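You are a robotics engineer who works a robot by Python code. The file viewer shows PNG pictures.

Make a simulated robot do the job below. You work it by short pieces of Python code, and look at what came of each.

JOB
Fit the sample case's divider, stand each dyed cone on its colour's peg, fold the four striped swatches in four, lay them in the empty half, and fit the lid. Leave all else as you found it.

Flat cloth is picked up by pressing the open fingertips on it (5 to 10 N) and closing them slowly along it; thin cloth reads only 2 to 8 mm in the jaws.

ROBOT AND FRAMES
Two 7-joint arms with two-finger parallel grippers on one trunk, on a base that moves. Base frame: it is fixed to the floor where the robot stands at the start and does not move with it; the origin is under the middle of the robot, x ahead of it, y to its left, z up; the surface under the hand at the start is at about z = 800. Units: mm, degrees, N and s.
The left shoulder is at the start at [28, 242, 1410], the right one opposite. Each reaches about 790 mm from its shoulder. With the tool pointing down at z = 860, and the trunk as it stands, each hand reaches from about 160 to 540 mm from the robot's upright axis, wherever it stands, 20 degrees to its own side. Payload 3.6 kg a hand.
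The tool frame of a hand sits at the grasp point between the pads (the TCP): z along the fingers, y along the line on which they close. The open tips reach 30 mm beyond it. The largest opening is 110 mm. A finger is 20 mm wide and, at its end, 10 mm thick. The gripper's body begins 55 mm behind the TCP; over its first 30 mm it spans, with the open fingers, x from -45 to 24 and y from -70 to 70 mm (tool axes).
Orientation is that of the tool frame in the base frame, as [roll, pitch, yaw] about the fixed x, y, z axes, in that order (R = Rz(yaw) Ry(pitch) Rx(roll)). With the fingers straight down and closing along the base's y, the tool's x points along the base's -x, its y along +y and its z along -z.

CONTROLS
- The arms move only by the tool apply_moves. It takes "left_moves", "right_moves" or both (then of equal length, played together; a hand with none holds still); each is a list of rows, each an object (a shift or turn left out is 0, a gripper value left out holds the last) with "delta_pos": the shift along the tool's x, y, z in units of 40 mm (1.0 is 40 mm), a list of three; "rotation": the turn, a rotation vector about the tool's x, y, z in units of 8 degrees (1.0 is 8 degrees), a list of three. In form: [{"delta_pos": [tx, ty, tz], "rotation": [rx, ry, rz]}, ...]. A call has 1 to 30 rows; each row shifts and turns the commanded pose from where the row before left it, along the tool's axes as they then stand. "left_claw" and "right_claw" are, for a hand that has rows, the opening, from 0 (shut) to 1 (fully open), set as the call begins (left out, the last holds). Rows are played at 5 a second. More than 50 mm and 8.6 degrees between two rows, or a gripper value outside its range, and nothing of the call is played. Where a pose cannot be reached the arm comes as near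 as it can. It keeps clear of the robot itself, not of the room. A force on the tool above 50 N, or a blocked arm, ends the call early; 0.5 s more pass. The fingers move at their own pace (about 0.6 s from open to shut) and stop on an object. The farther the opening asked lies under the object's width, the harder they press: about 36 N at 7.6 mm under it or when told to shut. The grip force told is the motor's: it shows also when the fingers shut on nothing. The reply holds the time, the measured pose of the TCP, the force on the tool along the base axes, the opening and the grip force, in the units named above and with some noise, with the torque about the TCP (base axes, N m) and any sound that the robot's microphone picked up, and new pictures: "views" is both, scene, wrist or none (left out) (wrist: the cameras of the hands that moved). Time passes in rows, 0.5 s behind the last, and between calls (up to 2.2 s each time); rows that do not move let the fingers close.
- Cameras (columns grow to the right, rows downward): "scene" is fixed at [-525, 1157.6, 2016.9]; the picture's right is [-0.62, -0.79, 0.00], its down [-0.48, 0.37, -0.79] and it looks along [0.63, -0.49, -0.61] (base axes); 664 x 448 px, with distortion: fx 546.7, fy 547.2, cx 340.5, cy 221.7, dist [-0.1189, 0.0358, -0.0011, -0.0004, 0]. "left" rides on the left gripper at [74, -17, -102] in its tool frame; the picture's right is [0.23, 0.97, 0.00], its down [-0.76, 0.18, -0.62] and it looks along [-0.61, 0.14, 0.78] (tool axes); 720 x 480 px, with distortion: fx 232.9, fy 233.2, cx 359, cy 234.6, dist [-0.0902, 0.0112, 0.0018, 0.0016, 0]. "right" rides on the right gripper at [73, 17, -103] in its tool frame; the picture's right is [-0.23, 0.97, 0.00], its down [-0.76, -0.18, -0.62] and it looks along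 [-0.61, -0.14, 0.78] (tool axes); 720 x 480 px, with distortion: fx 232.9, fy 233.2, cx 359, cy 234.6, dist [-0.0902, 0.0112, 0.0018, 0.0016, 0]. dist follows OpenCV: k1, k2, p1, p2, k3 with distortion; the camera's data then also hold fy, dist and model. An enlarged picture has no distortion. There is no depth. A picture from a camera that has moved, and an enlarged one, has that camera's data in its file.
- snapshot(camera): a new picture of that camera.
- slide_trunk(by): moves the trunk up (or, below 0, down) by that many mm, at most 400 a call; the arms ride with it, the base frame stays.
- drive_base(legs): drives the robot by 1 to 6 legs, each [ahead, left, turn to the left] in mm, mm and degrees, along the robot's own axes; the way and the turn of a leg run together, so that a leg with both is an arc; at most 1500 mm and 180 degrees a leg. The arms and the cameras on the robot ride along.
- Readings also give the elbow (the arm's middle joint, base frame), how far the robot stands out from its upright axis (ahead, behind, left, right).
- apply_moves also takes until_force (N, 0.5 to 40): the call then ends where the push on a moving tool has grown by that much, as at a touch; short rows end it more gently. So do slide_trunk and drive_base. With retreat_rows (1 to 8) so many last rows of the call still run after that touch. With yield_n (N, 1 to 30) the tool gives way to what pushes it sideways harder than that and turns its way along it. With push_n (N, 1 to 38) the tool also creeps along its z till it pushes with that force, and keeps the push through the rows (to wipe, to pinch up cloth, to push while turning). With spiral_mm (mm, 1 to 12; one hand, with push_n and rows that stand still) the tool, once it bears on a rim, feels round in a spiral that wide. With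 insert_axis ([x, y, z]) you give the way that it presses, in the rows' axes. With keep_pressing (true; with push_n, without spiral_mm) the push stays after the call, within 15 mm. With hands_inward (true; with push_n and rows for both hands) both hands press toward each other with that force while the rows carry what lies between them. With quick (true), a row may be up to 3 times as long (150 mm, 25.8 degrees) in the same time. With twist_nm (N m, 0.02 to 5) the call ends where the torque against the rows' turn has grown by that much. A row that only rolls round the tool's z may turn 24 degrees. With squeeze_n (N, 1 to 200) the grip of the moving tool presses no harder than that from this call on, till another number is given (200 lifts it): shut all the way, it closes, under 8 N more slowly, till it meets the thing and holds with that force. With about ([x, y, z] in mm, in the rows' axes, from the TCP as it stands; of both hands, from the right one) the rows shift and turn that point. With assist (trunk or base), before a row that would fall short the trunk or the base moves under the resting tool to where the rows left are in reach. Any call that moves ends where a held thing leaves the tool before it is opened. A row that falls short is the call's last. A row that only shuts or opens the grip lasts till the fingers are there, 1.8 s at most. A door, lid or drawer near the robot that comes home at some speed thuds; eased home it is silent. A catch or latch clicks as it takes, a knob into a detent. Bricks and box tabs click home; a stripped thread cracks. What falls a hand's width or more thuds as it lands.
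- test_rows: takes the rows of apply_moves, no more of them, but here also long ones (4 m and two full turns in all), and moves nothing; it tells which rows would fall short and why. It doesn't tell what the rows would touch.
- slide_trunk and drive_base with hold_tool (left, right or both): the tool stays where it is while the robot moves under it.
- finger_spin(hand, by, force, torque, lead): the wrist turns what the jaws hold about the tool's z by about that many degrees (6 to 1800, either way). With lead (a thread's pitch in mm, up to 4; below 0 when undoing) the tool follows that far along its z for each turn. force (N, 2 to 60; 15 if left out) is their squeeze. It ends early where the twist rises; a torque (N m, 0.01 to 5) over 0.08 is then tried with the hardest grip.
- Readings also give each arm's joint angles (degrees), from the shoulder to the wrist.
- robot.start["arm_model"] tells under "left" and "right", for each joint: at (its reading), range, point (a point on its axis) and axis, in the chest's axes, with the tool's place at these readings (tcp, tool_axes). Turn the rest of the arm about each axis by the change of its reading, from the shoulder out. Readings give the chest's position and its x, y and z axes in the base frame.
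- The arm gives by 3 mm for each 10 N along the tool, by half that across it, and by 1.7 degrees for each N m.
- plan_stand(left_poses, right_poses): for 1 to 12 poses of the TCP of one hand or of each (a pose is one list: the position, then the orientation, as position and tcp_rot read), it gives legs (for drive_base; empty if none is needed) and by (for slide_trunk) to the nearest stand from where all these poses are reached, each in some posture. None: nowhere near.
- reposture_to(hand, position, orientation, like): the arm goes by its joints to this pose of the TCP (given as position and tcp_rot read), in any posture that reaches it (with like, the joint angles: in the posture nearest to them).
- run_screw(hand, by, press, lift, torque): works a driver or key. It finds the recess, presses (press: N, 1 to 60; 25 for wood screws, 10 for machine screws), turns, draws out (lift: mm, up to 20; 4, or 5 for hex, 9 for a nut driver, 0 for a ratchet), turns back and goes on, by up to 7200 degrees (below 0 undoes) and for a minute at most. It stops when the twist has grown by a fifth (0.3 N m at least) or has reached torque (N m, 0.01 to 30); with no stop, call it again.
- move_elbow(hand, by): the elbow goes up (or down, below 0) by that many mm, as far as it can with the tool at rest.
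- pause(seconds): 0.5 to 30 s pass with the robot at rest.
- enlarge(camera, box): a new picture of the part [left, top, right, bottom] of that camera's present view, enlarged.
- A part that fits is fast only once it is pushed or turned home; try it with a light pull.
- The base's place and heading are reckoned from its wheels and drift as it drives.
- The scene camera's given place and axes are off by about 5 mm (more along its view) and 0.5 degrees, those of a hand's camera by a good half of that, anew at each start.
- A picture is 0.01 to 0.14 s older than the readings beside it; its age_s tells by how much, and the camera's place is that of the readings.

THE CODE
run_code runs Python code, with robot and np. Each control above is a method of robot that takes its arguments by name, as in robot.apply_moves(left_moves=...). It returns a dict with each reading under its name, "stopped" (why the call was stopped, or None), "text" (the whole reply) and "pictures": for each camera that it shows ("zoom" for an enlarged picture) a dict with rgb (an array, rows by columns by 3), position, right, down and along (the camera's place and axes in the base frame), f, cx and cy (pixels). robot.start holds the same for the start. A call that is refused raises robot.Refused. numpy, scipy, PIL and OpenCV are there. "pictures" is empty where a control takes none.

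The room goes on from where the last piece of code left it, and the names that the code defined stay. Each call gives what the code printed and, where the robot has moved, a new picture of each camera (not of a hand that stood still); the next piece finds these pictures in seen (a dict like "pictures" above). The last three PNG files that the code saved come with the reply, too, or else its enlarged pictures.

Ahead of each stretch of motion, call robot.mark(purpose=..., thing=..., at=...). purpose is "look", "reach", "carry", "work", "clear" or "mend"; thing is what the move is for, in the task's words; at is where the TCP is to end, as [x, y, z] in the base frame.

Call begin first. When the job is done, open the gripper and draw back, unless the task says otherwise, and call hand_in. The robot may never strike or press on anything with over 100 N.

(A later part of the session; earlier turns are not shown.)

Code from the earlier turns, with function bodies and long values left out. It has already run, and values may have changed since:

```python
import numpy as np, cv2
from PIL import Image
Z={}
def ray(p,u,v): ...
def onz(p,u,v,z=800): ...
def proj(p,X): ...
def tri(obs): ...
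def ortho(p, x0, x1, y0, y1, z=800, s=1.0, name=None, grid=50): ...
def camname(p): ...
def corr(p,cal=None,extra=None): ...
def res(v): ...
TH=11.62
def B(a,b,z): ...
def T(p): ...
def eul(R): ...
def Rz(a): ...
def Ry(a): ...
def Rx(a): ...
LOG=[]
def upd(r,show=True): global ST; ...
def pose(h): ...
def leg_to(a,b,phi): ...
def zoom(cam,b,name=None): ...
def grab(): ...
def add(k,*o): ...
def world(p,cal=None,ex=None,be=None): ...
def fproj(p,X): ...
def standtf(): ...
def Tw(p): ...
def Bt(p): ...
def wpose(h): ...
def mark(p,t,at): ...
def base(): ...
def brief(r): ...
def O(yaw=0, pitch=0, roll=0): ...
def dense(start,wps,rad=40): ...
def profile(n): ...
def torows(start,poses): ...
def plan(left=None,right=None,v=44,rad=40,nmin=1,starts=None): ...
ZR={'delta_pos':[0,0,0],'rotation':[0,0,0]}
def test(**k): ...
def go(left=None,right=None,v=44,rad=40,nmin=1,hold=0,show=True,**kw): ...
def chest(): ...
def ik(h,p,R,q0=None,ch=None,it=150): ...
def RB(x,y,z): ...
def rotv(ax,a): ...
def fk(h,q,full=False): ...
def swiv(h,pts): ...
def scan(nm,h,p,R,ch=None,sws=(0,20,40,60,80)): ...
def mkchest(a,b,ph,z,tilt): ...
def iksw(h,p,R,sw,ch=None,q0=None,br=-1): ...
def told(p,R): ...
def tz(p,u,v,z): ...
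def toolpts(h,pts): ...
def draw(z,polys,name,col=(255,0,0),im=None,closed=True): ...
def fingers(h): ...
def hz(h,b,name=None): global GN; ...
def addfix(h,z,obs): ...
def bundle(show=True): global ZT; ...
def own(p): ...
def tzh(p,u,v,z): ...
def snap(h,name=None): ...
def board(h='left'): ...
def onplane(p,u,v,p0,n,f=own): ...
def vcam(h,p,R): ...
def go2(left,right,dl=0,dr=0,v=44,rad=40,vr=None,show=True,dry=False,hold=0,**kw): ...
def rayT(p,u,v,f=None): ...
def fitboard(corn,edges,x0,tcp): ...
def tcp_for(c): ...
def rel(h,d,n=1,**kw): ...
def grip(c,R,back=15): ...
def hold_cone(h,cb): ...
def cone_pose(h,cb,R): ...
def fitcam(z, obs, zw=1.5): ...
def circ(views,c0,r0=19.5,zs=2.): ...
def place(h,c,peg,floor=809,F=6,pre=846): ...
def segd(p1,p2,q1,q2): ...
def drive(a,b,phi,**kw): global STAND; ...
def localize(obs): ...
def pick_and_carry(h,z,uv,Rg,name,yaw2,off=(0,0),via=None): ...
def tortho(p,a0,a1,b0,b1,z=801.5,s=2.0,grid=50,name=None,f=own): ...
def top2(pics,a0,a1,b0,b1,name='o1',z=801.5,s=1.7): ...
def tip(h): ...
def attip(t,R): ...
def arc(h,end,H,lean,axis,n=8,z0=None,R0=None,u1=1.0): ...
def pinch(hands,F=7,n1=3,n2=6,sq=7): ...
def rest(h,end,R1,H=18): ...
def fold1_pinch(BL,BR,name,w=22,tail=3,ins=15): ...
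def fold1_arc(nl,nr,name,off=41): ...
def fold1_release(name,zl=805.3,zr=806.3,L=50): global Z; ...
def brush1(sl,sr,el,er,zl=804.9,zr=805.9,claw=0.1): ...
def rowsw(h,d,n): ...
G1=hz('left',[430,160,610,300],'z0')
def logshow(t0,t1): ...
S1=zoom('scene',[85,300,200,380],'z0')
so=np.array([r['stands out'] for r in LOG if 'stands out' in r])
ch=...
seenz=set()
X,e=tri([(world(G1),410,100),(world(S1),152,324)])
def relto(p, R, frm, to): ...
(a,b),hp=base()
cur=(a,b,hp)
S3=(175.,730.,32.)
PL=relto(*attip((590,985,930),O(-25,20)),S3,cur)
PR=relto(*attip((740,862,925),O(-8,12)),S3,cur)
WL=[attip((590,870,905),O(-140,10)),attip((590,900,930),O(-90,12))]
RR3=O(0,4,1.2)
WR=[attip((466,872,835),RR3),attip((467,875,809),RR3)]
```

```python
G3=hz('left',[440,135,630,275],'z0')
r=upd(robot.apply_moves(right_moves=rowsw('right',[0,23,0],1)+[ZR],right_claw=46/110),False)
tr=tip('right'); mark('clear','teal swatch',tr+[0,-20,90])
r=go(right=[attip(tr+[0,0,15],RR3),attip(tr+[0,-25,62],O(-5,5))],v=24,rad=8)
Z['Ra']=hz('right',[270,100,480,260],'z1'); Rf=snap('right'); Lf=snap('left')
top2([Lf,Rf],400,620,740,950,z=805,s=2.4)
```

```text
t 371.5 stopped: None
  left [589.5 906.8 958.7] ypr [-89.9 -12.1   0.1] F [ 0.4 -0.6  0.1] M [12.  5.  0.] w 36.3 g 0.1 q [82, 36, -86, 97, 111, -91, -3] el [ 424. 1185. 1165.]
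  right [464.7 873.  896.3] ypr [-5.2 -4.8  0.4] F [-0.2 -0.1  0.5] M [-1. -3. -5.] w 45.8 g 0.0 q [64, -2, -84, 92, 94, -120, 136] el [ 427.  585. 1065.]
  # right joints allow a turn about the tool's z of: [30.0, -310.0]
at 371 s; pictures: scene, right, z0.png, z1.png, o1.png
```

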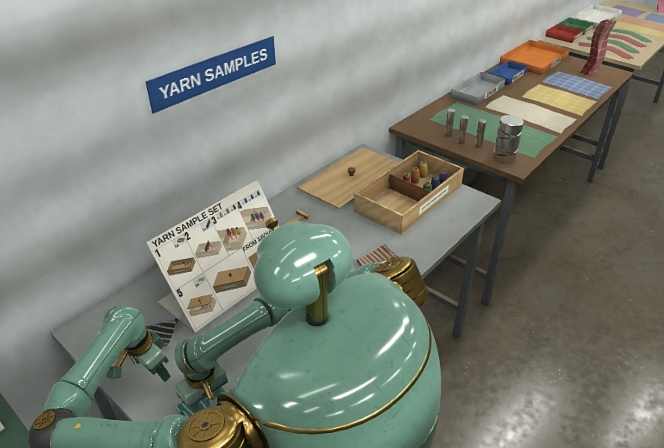

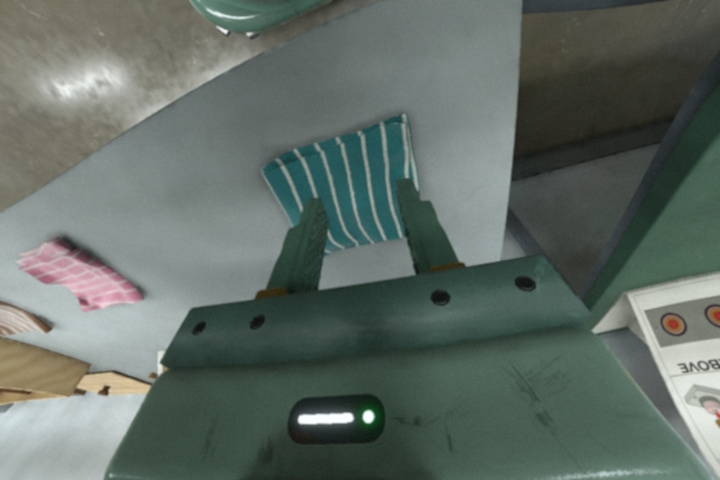

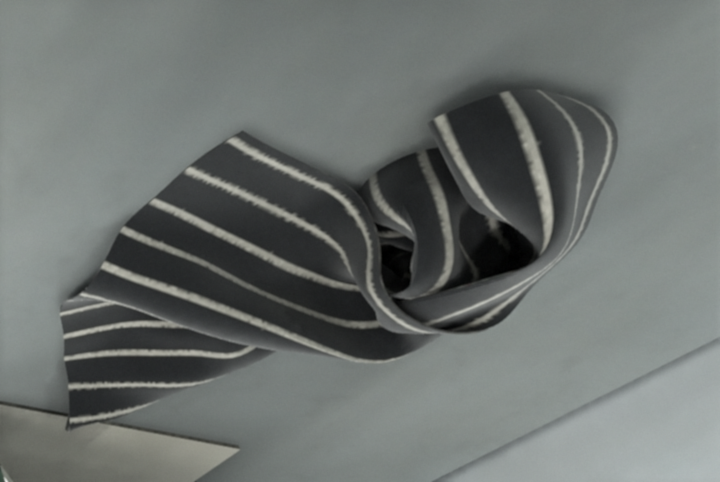

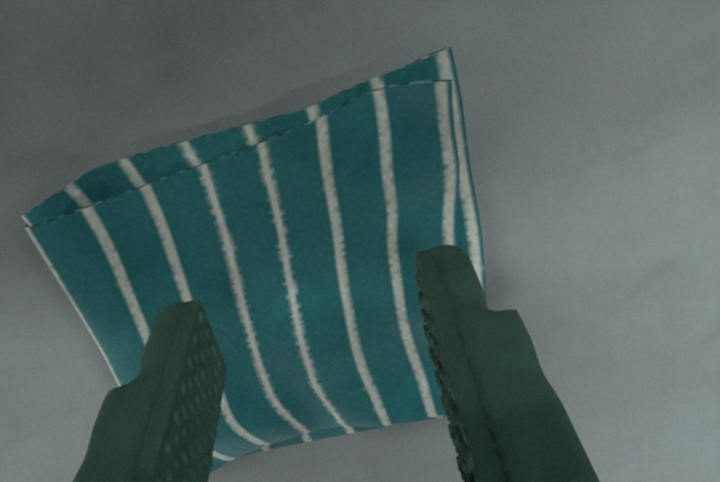

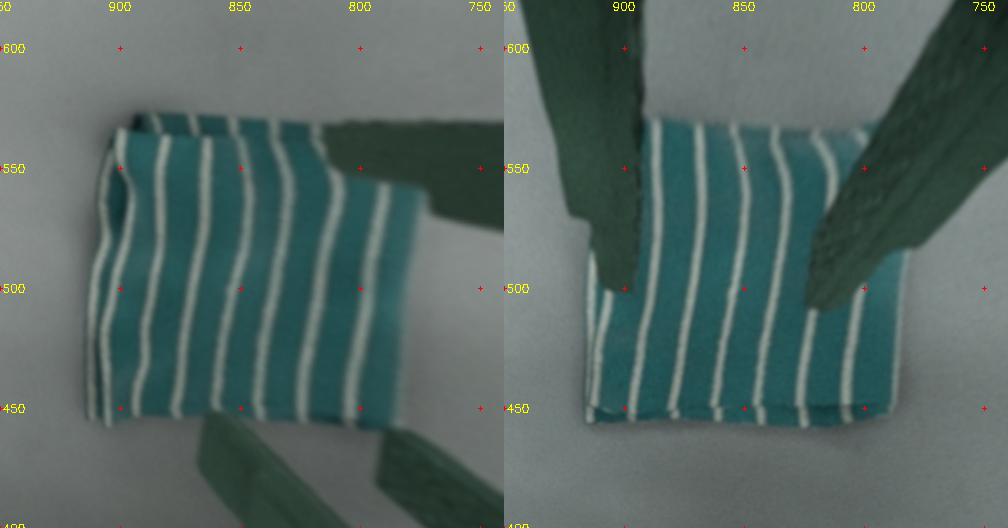

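```python
for nm,u1,u3 in [('C2',(410,100),(431,121)),('C1',(232,117),(243,130))]:
    X,e=tri([(own(G1),*u1),(own(G3),*u3)]); print(nm,T(X),e)
WL=[PL]; WR=[attip((520,740,915),O(-20,8)),PR]
if go2(WL,WR,dl=3,dry=True,v=30,vr=44,rad=40):
    mark('reach','grey swatch',(740,862,955))
    r=go2(WL,WR,dl=3,v=30,vr=44,rad=40,left_claw=36/110,right_claw=36/110,show=False)
    r=drive(*S3)
```

```text
C2 [818.7 919.6 817.7] [0.1, 0.1]
C1 [772.6 893.4 802.6] [0.1, 0.1]
12 every row is in reach
t 376.0 stopped: None
  left [581.5 983.9 958.2] ypr [-26.1 -19.9   0. ] F [0.2 0.9 0.7] M [-7.  8. -5.] w 36.3 g 0.0 q [83, 23, -91, 99, 93, -80, 43] el [ 300. 1195. 1162.]
  right [732.2 856.1 956. ] ypr [ -8.8 -12.1  -0.4] F [-0.3 -0.4  1.1] M [ 8. -6. -4.] w 35.7 g 0.0 q [72, 29, -70, 88, 98, -120, 134] el [ 642.  580. 1122.]
base (array([173.7, 728.3]), np.float64(30.99))
at 376 s; pictures: scene, right, left
```

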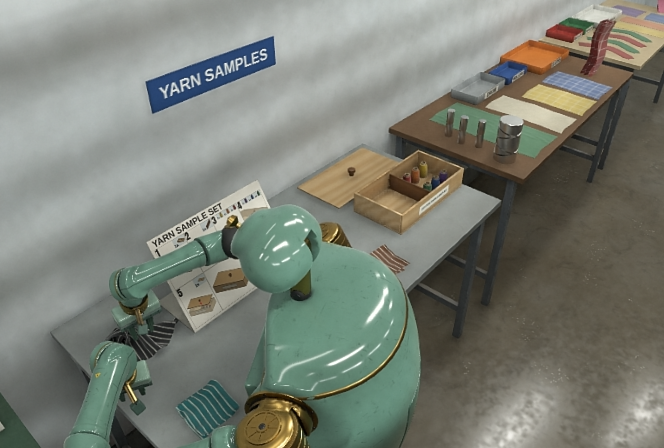

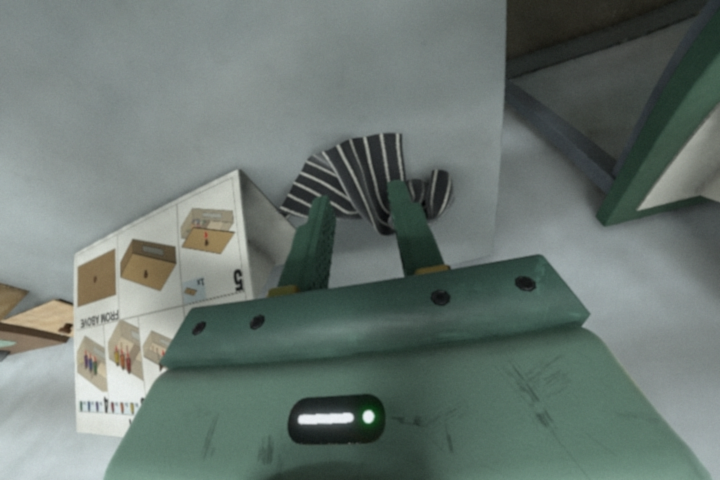

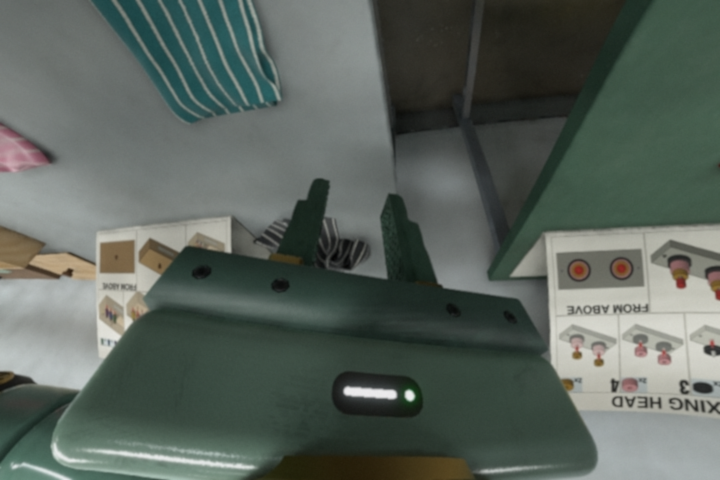

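```python
G4=hz('right',[270,115,465,245],'z0')
tortho(G4,720,960,680,980,z=802.5,s=2.6,name='o1')
Lf=snap('left'); print(tzh(Lf,490,278,800), tzh(Lf,625,0,800))
```

```text
[1061.9 1190.   800. ] [ 545.  1174.9  800. ]
at 376 s; pictures: z0.png, o1.png
```

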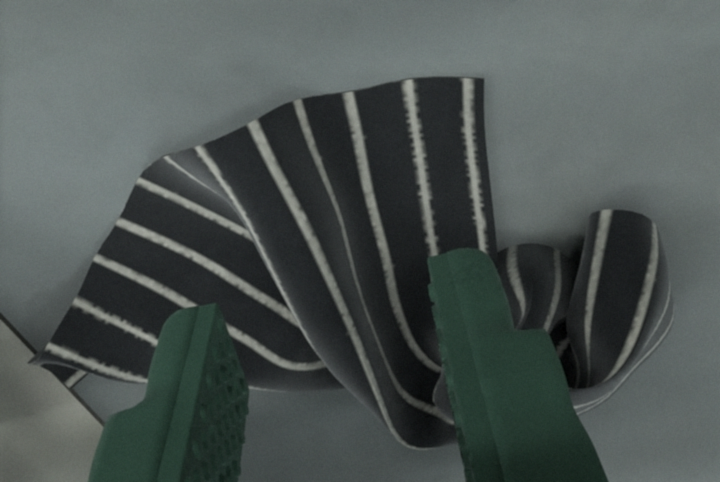

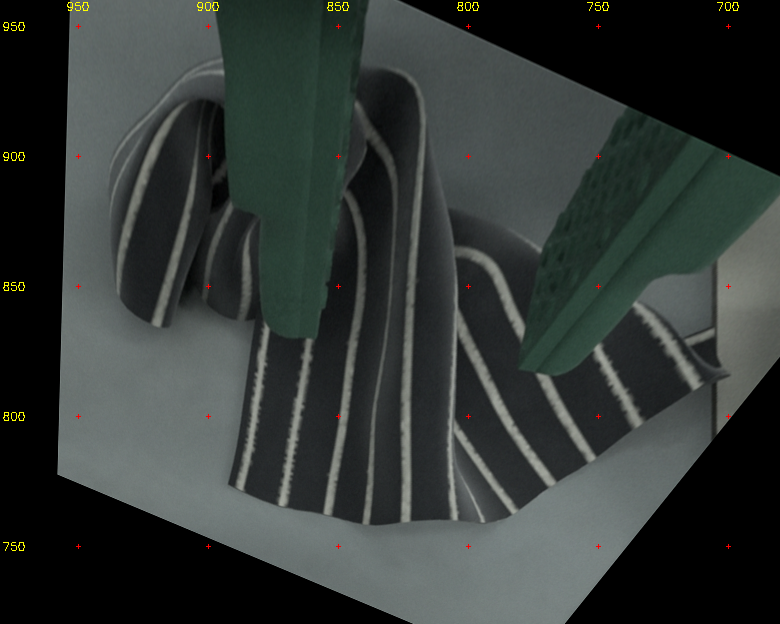

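```python
R1=O(-11,10); g=np.array([783.,866.,808.])
WR=[attip(g+[-8,0,40],R1),attip(g+[0,0,8],R1),attip(g,R1)]
if 'fall short' not in test(right=WR,v=24,rad=12):
    mark('reach','grey swatch',WR[-1][0])
    r=go(right=WR,v=24,rad=12,right_claw=36/110,squeeze_n=200,show=False)
    mark('work','grey swatch',WR[-1][0]-[0,0,3])
    r=pinch(['right'],F=7.5,n1=3,n2=8)
    Z['Ra']=hz('right',[280,130,460,250],'z1')
```

```text
7 rows: every row is in reach
t 382.7 stopped: None
  left [581.3 983.6 958.3] ypr [-26.2 -19.9   0.1] F [-0.2  0.9  0.7] M [-8.  3. -3.] w 36.3 g 0.0 q [83, 23, -91, 99, 93, -80, 43] el [ 301. 1195. 1162.]
  right [778.7 866.9 835.2] ypr [-11.2 -10.3   0.1] F [ 0.1 -0.4  8.8] M [ 4.  3. -6.] w 2.3 g 8.1 q [64, 19, -68, 59, 78, -96, 109] el [ 613.  621. 1076.]
  # right joints allow a turn about the tool's z of: [60.0, -280.0]
at 383 s; pictures: scene, right, z1.png
```

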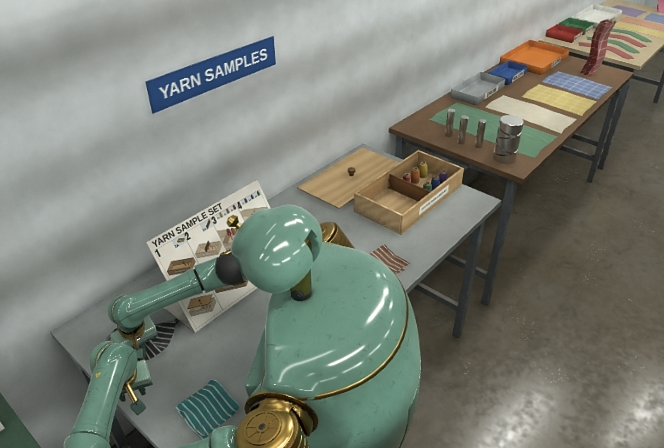

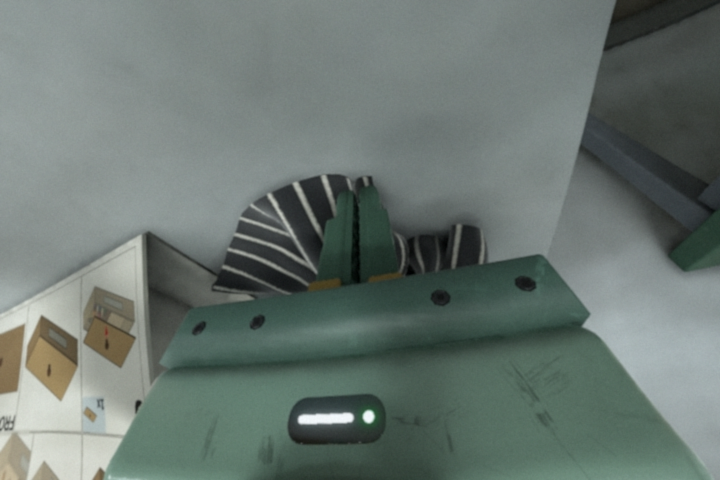

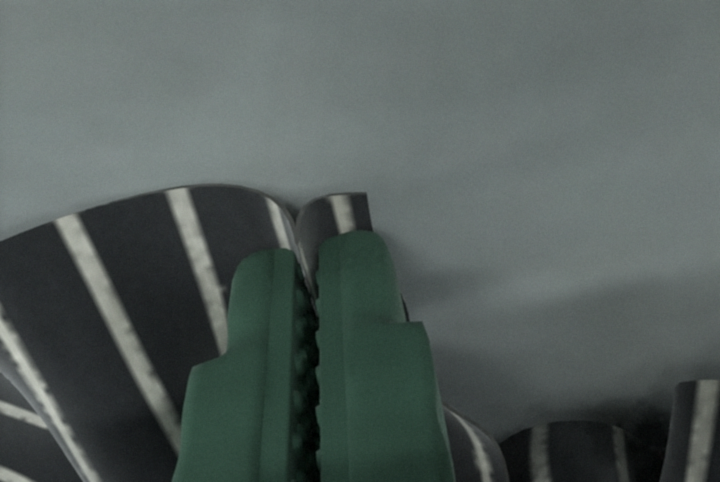

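```python
tr=tip('right')
WR=[attip(tr+[-10,0,12],O(-11,10)),attip((720,862,828),O(0,8)),attip((655,845,830),O(20,5))]
WL=[attip((625,1030,935),O(-70,10))]
if go2(WL,WR,dry=True,v=30,vr=16,rad=20):
    mark('work','grey swatch',WR[-1][0])
    r=go2(WL,WR,v=30,vr=16,rad=20,right_claw=0.0,squeeze_n=25)
    G5=hz('left',[340,100,600,300],'z0')
```

```text
14 every row is in reach
t 386.0 stopped: None
  left [ 623.7 1035.   964.4] ypr [-69.7 -10.1  -0.3] F [ 0.6 -0.6  0. ] M [12. 10.  2.] w 36.3 g 0.1 q [85, 13, -85, 69, 116, -97, -17] el [ 339. 1158. 1169.]
  right [652.7 842.9 857.3] ypr [20.3 -4.6 -0.1] F [-0.2 -0.3  0.6] M [ 5. -5. -6.] w 2.1 g 20.9 q [58, 31, -72, 96, 88, -107, 104] el [ 615.  550. 1063.]
  # left joints allow a turn about the tool's z of: [160.0, -220.0]
  # right joints allow a turn about the tool's z of: [60.0, -270.0]
at 386 s; pictures: scene, right, left, z0.png
```

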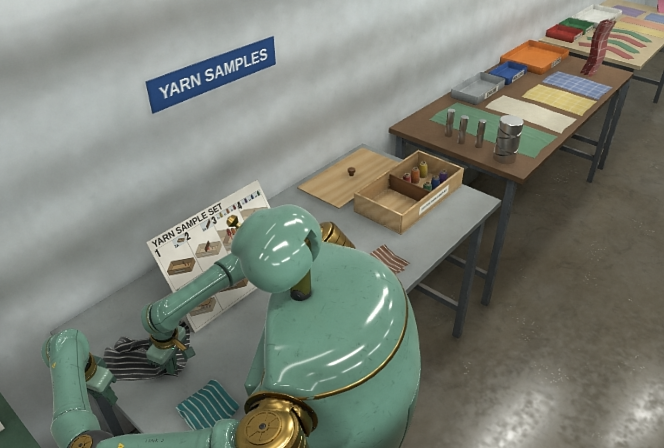

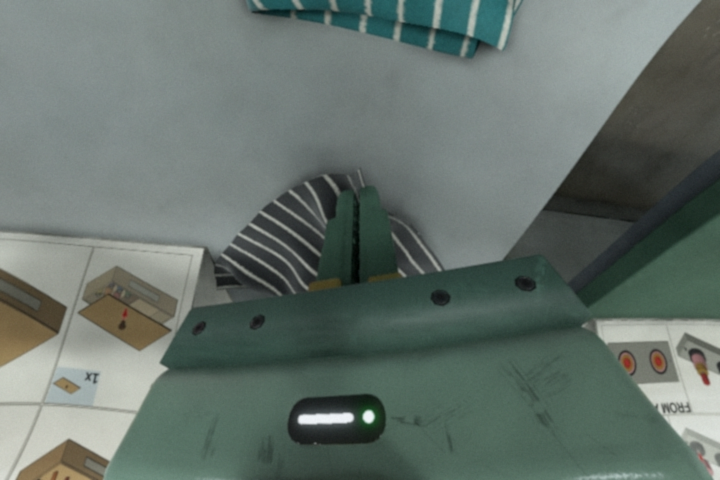

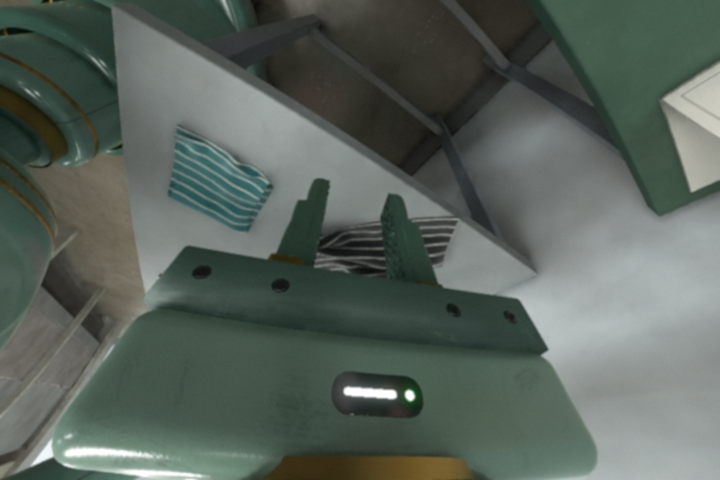

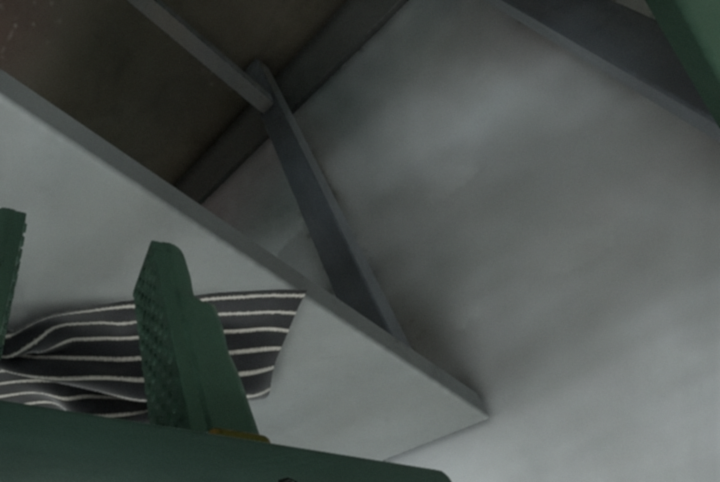

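```python
G5=hz('left',[305,190,475,300],'z0'); S2=zoom('scene',[90,310,210,390],'z1'); G6=hz('right',[190,150,460,320],'z2')
print(tzh(G5,0,0,802))
```

```text
[612.  911.3 802. ]
at 386 s; pictures: z0.png, z1.png, z2.png
```

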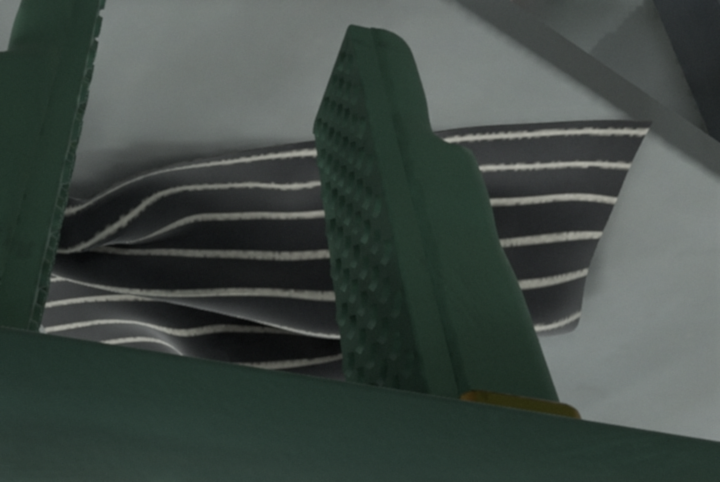

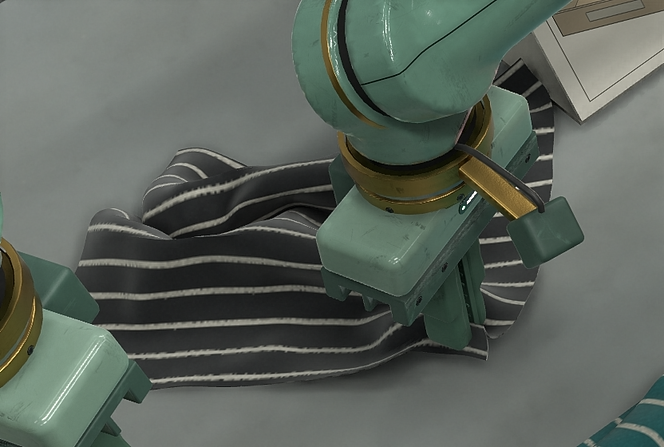

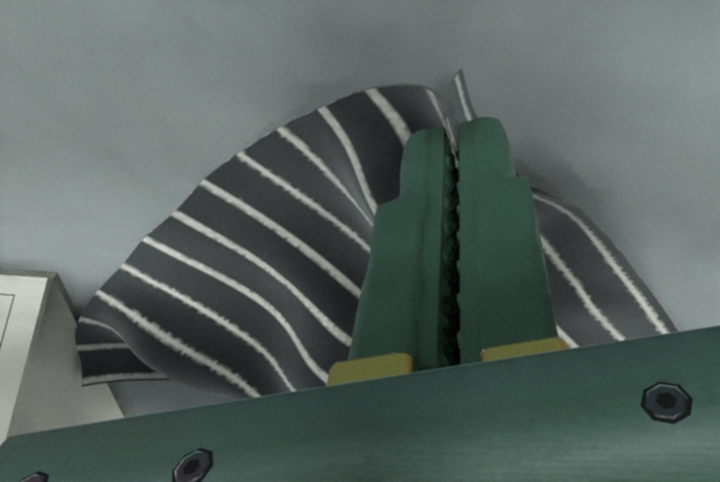

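```python
print('C2',tzh(G5,651,121,802),'edge',tzh(G5,440,130,802),tzh(G5,578,325,802))
Zb=hz('left',[150,0,400,165],'z0'); Lf=snap('left')
print('leg foot',tzh(Lf,315,18,0),'leg top',tzh(Lf,225,55,770))
for u,v in [(268,75),(262,40),(255,10)]:
    print([ (z,np.round(tzh(Lf,u,v,z)[:2]),round(np.linalg.norm(tzh(Lf,u,v,z)[:2]-base()[0]))) for z in(50,150,250)])
```

```text
C2 [820.4 996.5 802. ] edge [764.6 950.5 802. ] [896.5 897.4 802. ]
leg foot [437.4 964.4   0. ] leg top [471.5 996.5 770. ]
[(50, array([370., 716.]), 197), (150, array([391., 756.]), 219), (250, array([411., 796.]), 247)]
[(50, array([311., 815.]), 162), (150, array([337., 845.]), 201), (250, array([364., 875.]), 240)]
[(50, array([260., 886.]), 180), (150, array([292., 909.]), 216), (250, array([323., 932.]), 252)]
at 386 s; pictures: z0.png
```

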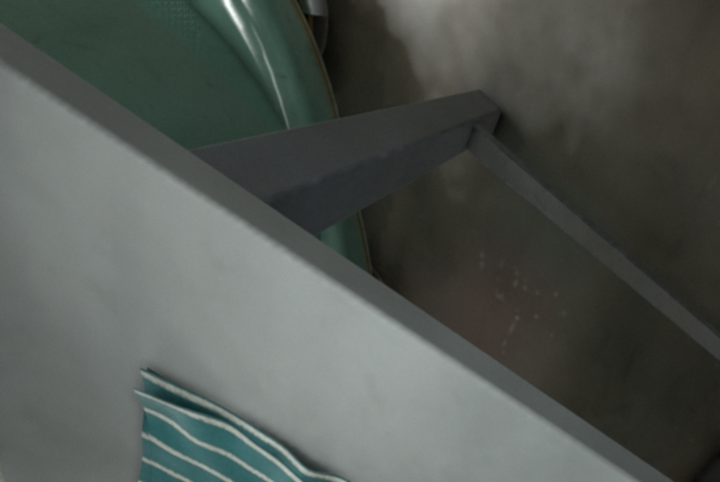

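```python
WR=[attip((643,828,868),O(28,4)),attip((620,785,888),O(38,2)),attip((600,738,885),O(48,0))]
WL=[attip((655,975,925),O(-100,5))]
if go2(WL,WR,dl=3,dry=True,v=30,vr=16,rad=20):
    mark('work','grey swatch',WR[-1][0])
    r=go2(WL,WR,dl=3,v=30,vr=16,rad=20)
    G5=hz('left',[300,110,560,290],'z0'); S2=zoom('scene',[100,310,220,390],'z1')
```

```text
12 every row is in reach
t 388.8 stopped: None
  left [655.2 977.2 954.6] ypr [-100.4   -5.     0.1] F [ 1.2 -1.  -0.3] M [18. 20.  2.] w 36.3 g 0.1 q [84, -3, -84, 52, 114, -104, -44] el [ 382. 1082. 1165.]
  right [599.6 738.  914.6] ypr [48.  -0.1  0.3] F [-0.4 -0.   0.3] M [ 2. -7. -5.] w 2.1 g 20.7 q [59, 51, -71, 123, 102, -113, 88] el [ 617.  448. 1104.]
  # left joints allow a turn about the tool's z of: [130.0, -240.0]
  # right joints allow a turn about the tool's z of: [80.0, -280.0]
at 389 s; pictures: scene, right, left, z0.png, z1.png
```

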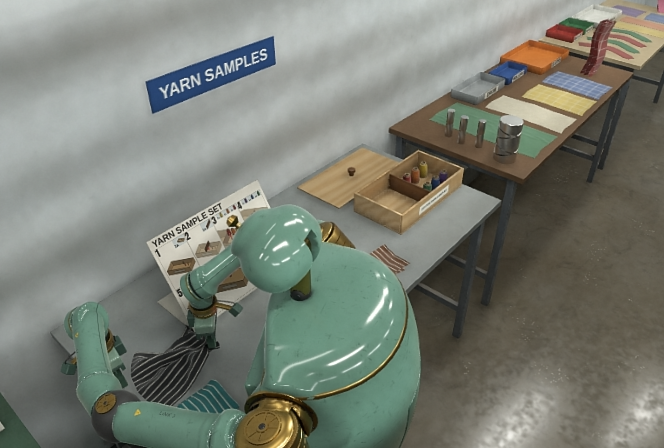

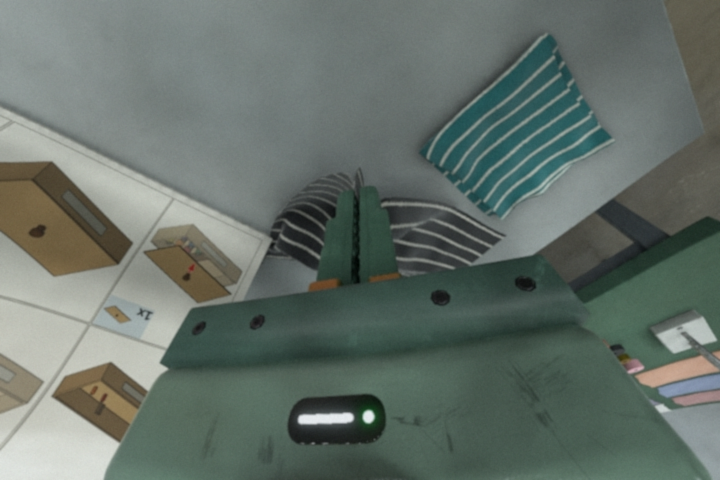

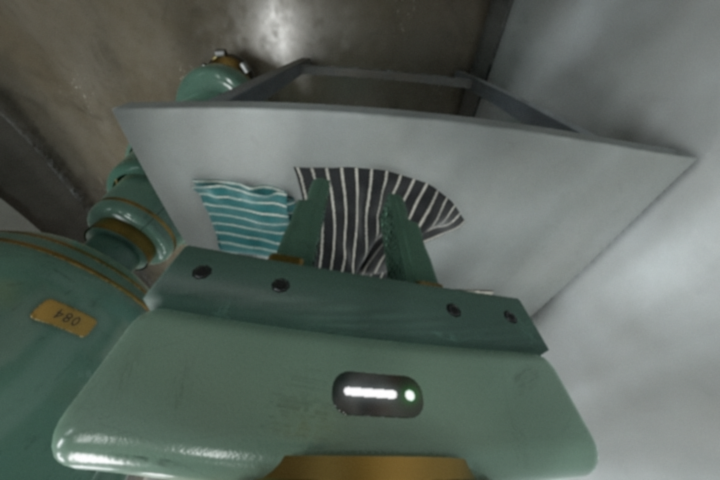

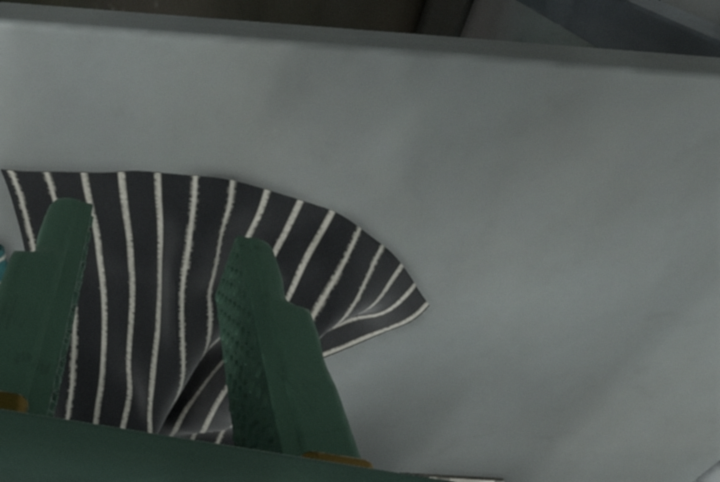

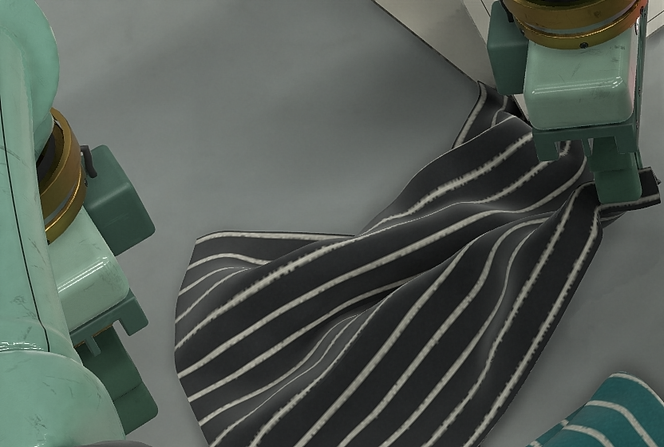

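```python
G5=hz('left',[270,140,480,280],'z0'); Rf=snap('right')
top2([G5,Rf],540,860,700,980,z=802,s=2.2)
```

```text
at 389 s; pictures: z0.png, o1.png
```

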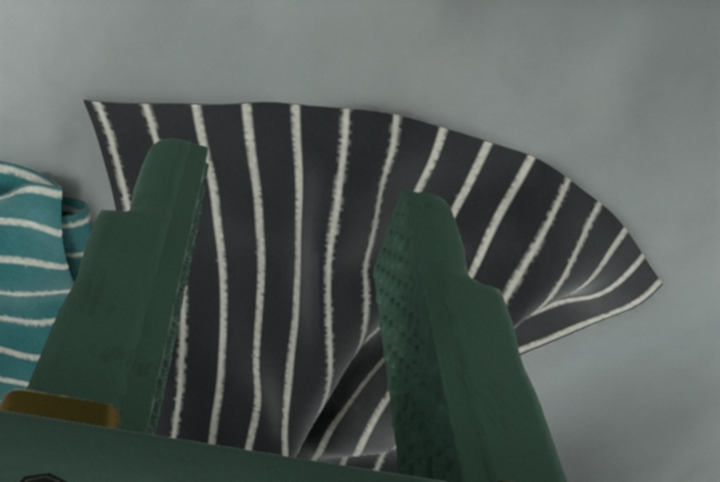

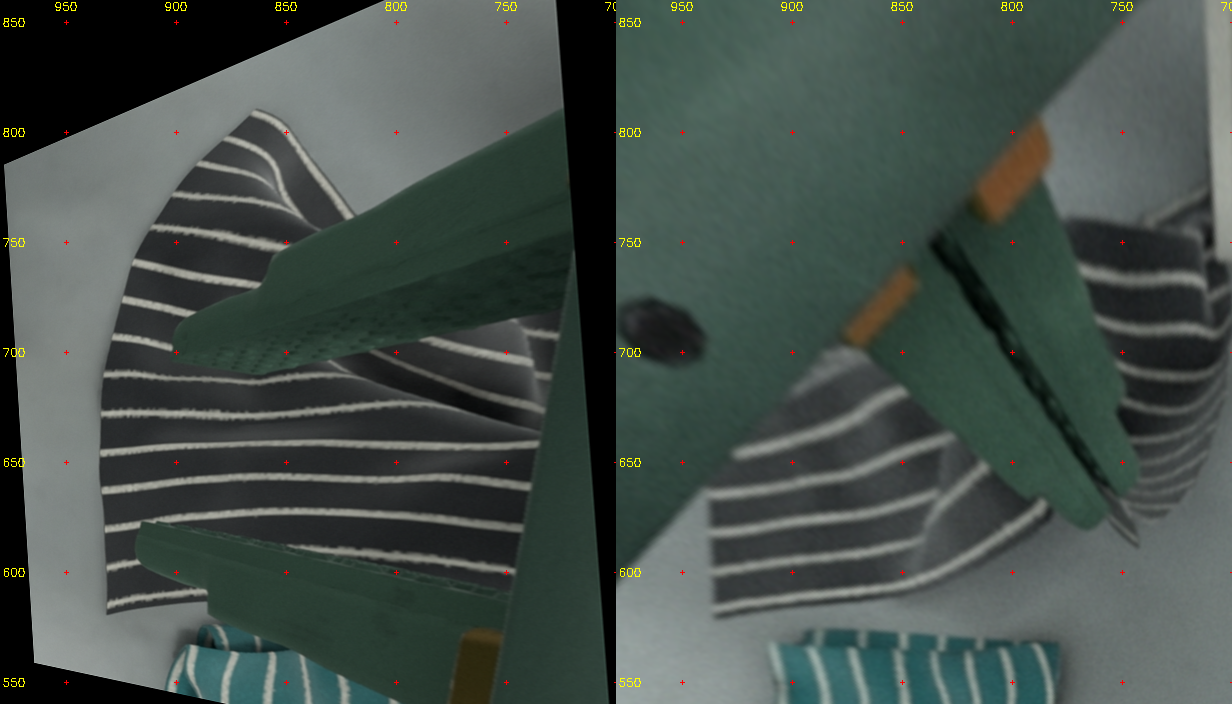

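```python
R2=O(-83,0); g=np.array([606.5,918.,806.5])
WL=[attip(g+[8,10,45],O(-87,1)),attip(g+[0,0,10],R2),attip(g,R2)]
if 'fall short' not in test(left=WL,v=26,rad=14):
    mark('reach','grey swatch',WL[-1][0])
    r=go(left=WL,v=26,rad=14,show=False)
    mark('work','grey swatch',WL[-1][0]-[0,0,3])
    r=pinch(['left'],F=7.5,n1=3,n2=8)
    Z['La']=hz('left',[280,130,460,250],'z0')
```

```text
7 rows: every row is in reach
t 395.3 stopped: None
  left [607.1 918.  832.7] ypr [-82.7   0.1   0.3] F [ 2.  -0.8  7.6] M [16. 16.  4.] w 2.1 g 21.2 q [73, -5, -96, 60, 97, -90, -19] el [ 369. 1064. 1104.]
  right [599.5 737.9 915.3] ypr [47.9 -0.1  0.3] F [-0.2 -0.2  0.8] M [ 3. -5. -5.] w 2.1 g 20.8 q [59, 51, -71, 123, 102, -113, 88] el [ 617.  448. 1105.]
  # left joints allow a turn about the tool's z of: [150.0, -190.0]
at 395 s; pictures: scene, left, z0.png
```

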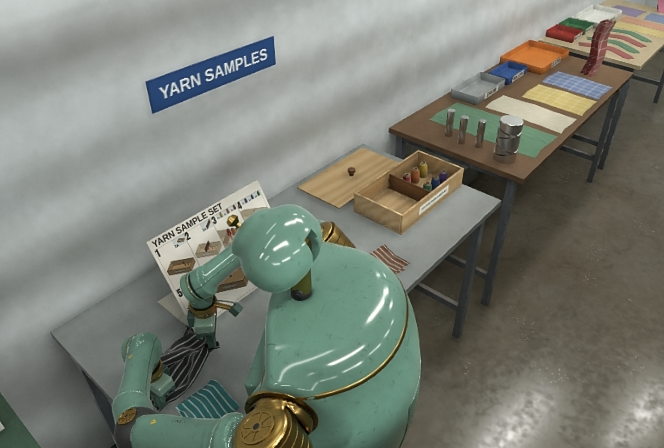

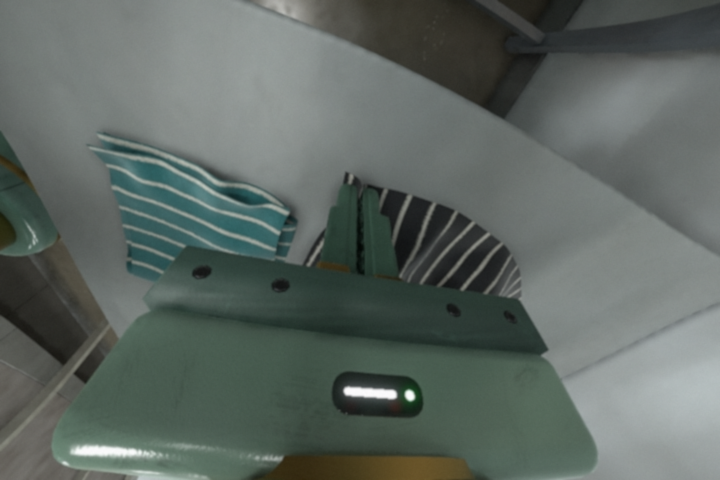

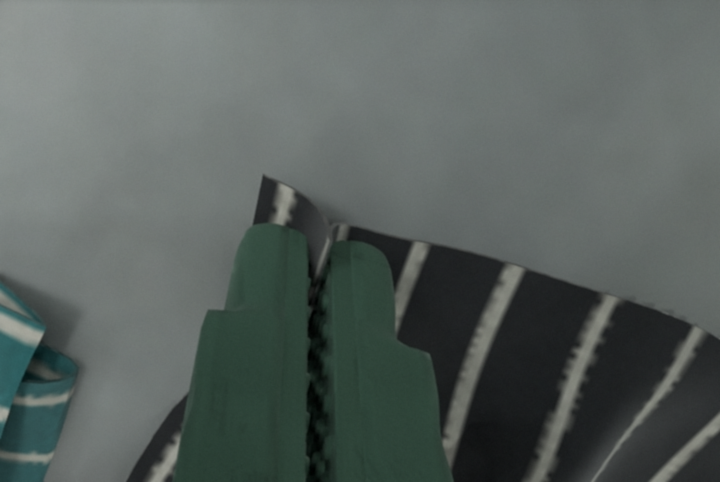

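```python
tl,tr=tip('left'),tip('right')
def both(c,yaw,lean,sep=222):
    d=Rz(yaw)@[0,sep/2,0]; c=np.array(c,float)
    return attip(c+d,O(yaw-90,0,lean)),attip(c-d,O(yaw+90,0,-lean))
A=both((618,835,950),3,12,212); Bq=both((620,850,1050),8,28); (a,b),hp=base(); Cq=both(RB(450,0,1055),hp,30)
WL=[attip(tl+[3,5,60],O(-84,0,4)),A[0],Bq[0]]; WR=[attip(tr+[5,-4,25],O(68,0,-4)),A[1],Bq[1]]
test(left=WL,right=WR,v=22,rad=25); test(left=WL+[Cq[0]],right=WR+[Cq[1]],v=30,rad=25)
print(robot.start['arm_model']['right']['range'] if 'range' in robot.start['arm_model']['right'] else [j['range'] for j in robot.start['arm_model']['right']['joints']])
```

```text
19 rows: every row is in reach
19 rows: every row is in reach
[[-66.0, 170.0], [-23.0, 147.0], [-147.0, 147.0], [2.0, 144.0], [-164.0, 164.0], [-164.0, 164.0], [-172.0, 172.0]]
at 395 s; pictures: scene
```

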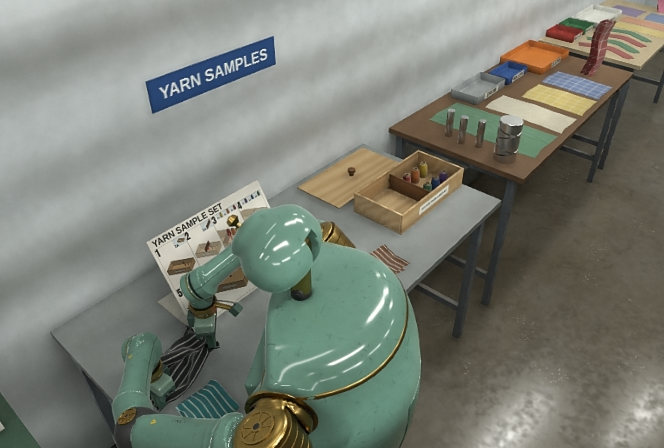

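```python
mark('work','grey swatch',Bq[0][0])
r=go(left=WL,right=WR,v=20,rad=25,left_claw=0.0,right_claw=0.0,squeeze_n=25,hold=2)
S2=zoom('scene',[90,270,260,390],'z1')
```

```text
t 399.8 stopped: None
  left [ 590.7  958.4 1073.9] ypr [-82.4  -0.1  28. ] F [ 1.1 -2.3 -0.7] M [ 2. 12.  1.] w 2.1 g 22.0 q [96, 18, -88, 108, 94, -98, 8] el [ 329. 1178. 1230.]
  right [ 621.4  739.  1076.7] ypr [ 97.8   0.  -28.2] F [-0.6  2.  -0.4] M [10. -2.  1.] w 2.1 g 20.7 q [85, 51, -74, 141, 118, -141, 70] el [ 649.  466. 1194.]
  # left joints allow a turn about the tool's z of: [180.0, -160.0]
  # right joints allow a turn about the tool's z of: [110.0, -250.0]
at 401 s; pictures: scene, right, left, z1.png
```

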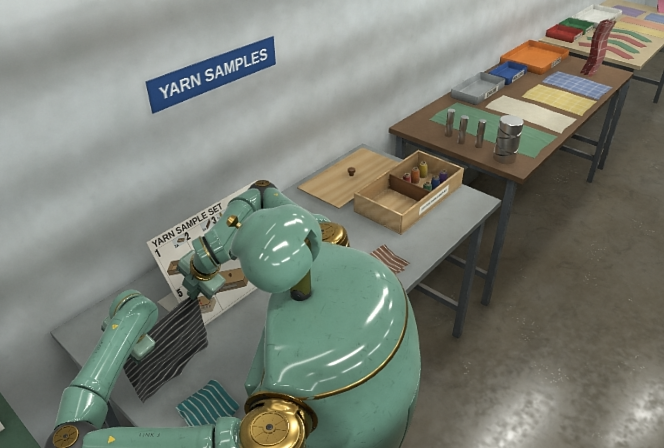

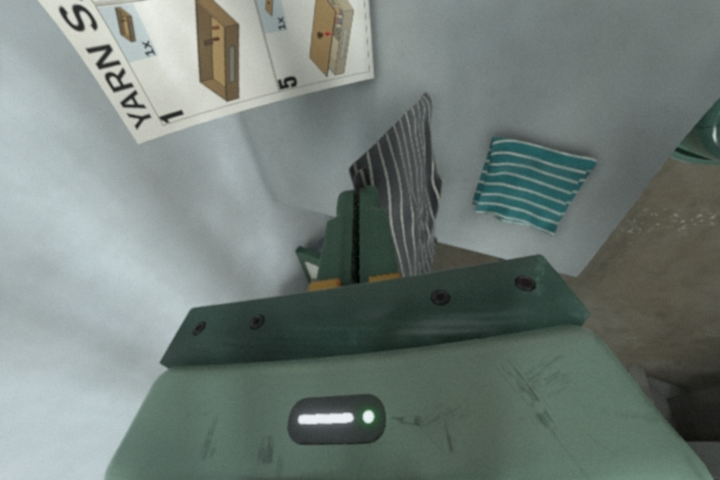

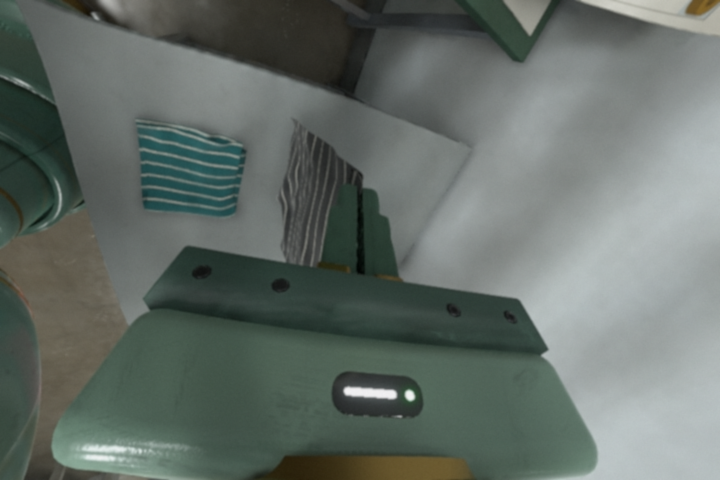

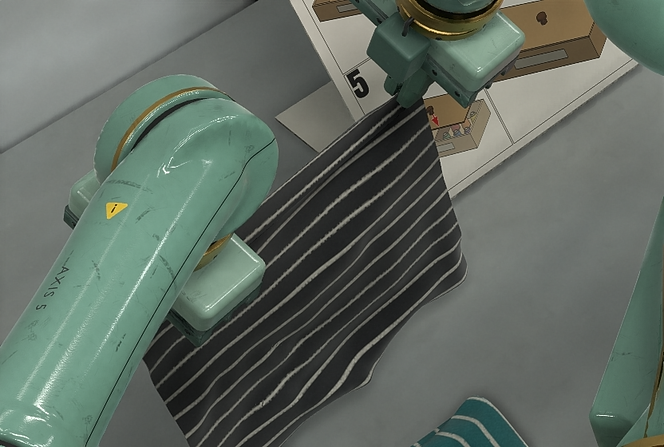

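```python
(a,b),hp=base(); Cq=both(RB(440,-52,1058),hp,30,220.5)
if 'fall short' not in test(left=[Cq[0]],right=[Cq[1]],v=20):
    mark('carry','grey swatch',(560,748,1084))
    r=go(left=[Cq[0]],right=[Cq[1]],v=18,show=False)
    r=drive(135,690,0)
    Lf=snap('left'); Rf=snap('right')
    top2([Lf,Rf],400,780,440,840,z=802,s=1.5)
```

```text
9 rows: every row is in reach
t 406.3 stopped: None
  left [ 560.6  753.7 1084. ] ypr [-88.6   0.3  29.7] F [ 0.9 -0.8 -0.2] M [ 4. 13.  2.] w 2.1 g 21.1 q [108, 24, -97, 125, 102, -108, 46] el [ 480. 1037. 1283.]
  right [ 563.6  533.9 1083.5] ypr [ 90.9   0.  -29.9] F [ 0.   1.  -0.2] M [ 4. -1.  1.] w 2.1 g 20.5 q [74, 42, -62, 135, 108, -137, 40] el [ 438.  262. 1149.]
base (array([131.5, 687.2]), np.float64(1.19))
at 407 s; pictures: scene, right, left, o1.png
```

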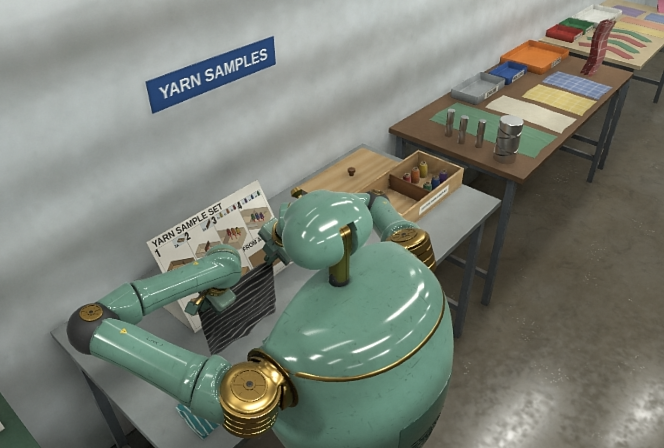

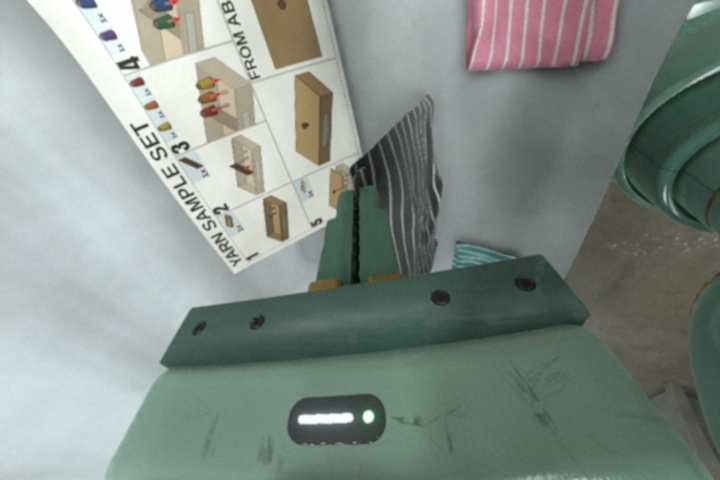

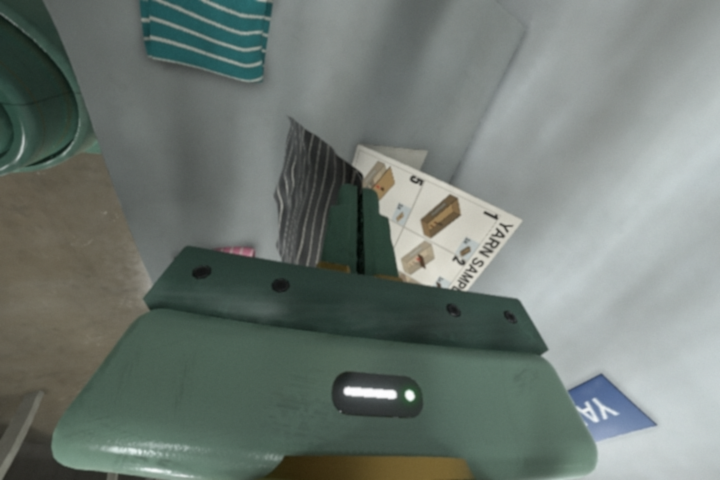

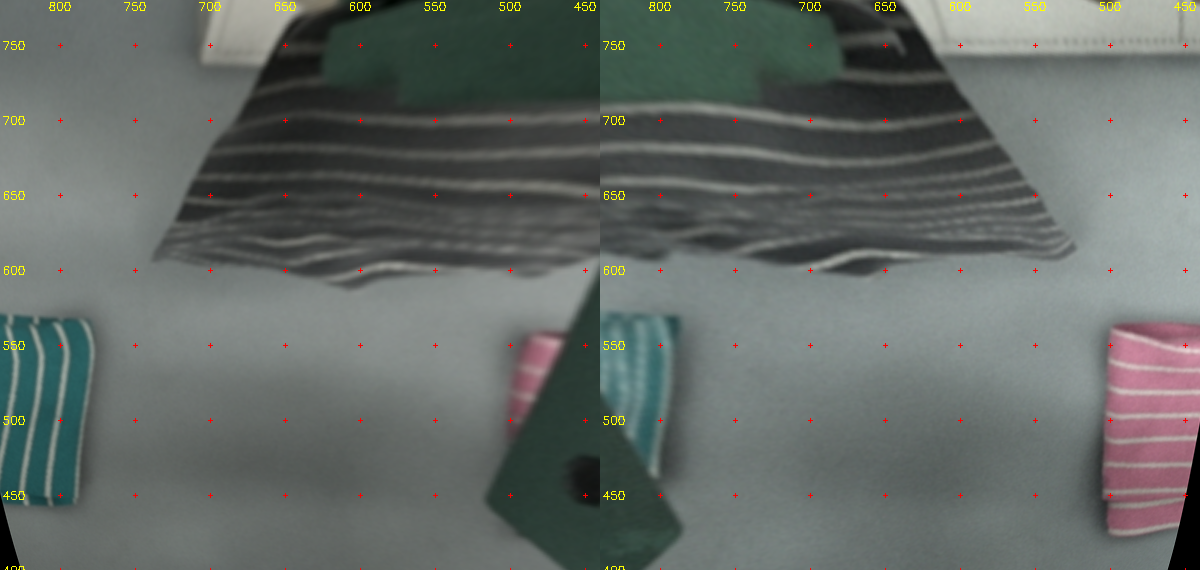

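```python
Z['La']=hz('left',[290,130,430,225],'z0'); Z['Ra']=hz('right',[290,130,430,225],'z1')
pts=[((515,641,1032),26),((528,641,1010),24),((590,641,984),20),((640,641,935),16),((680,641,892),14)]
W=[both(c,0,l,221) for c,l in pts]; WL=[w[0] for w in W]; WR=[w[1] for w in W]
if 'fall short' not in test(left=WL,right=WR,v=16,rad=12):
    mark('work','grey swatch',WL[-1][0])
    r=go(left=WL,right=WR,v=15,rad=12)
    Lf=snap('left'); Rf=snap('right')
    top2([Lf,Rf],480,780,470,810,z=802,s=1.8)
```

```text
21 rows: right hand would fall short: row 5 (row 5: joint 4 at its end (1 is at the shoulder); short by 5.0 mm and 0.0 degrees; another posture of the arm reaches the last pose; with assist the robot looks for a place from which the rows are in reach)
at 407 s; pictures: scene, z0.png, z1.png
```

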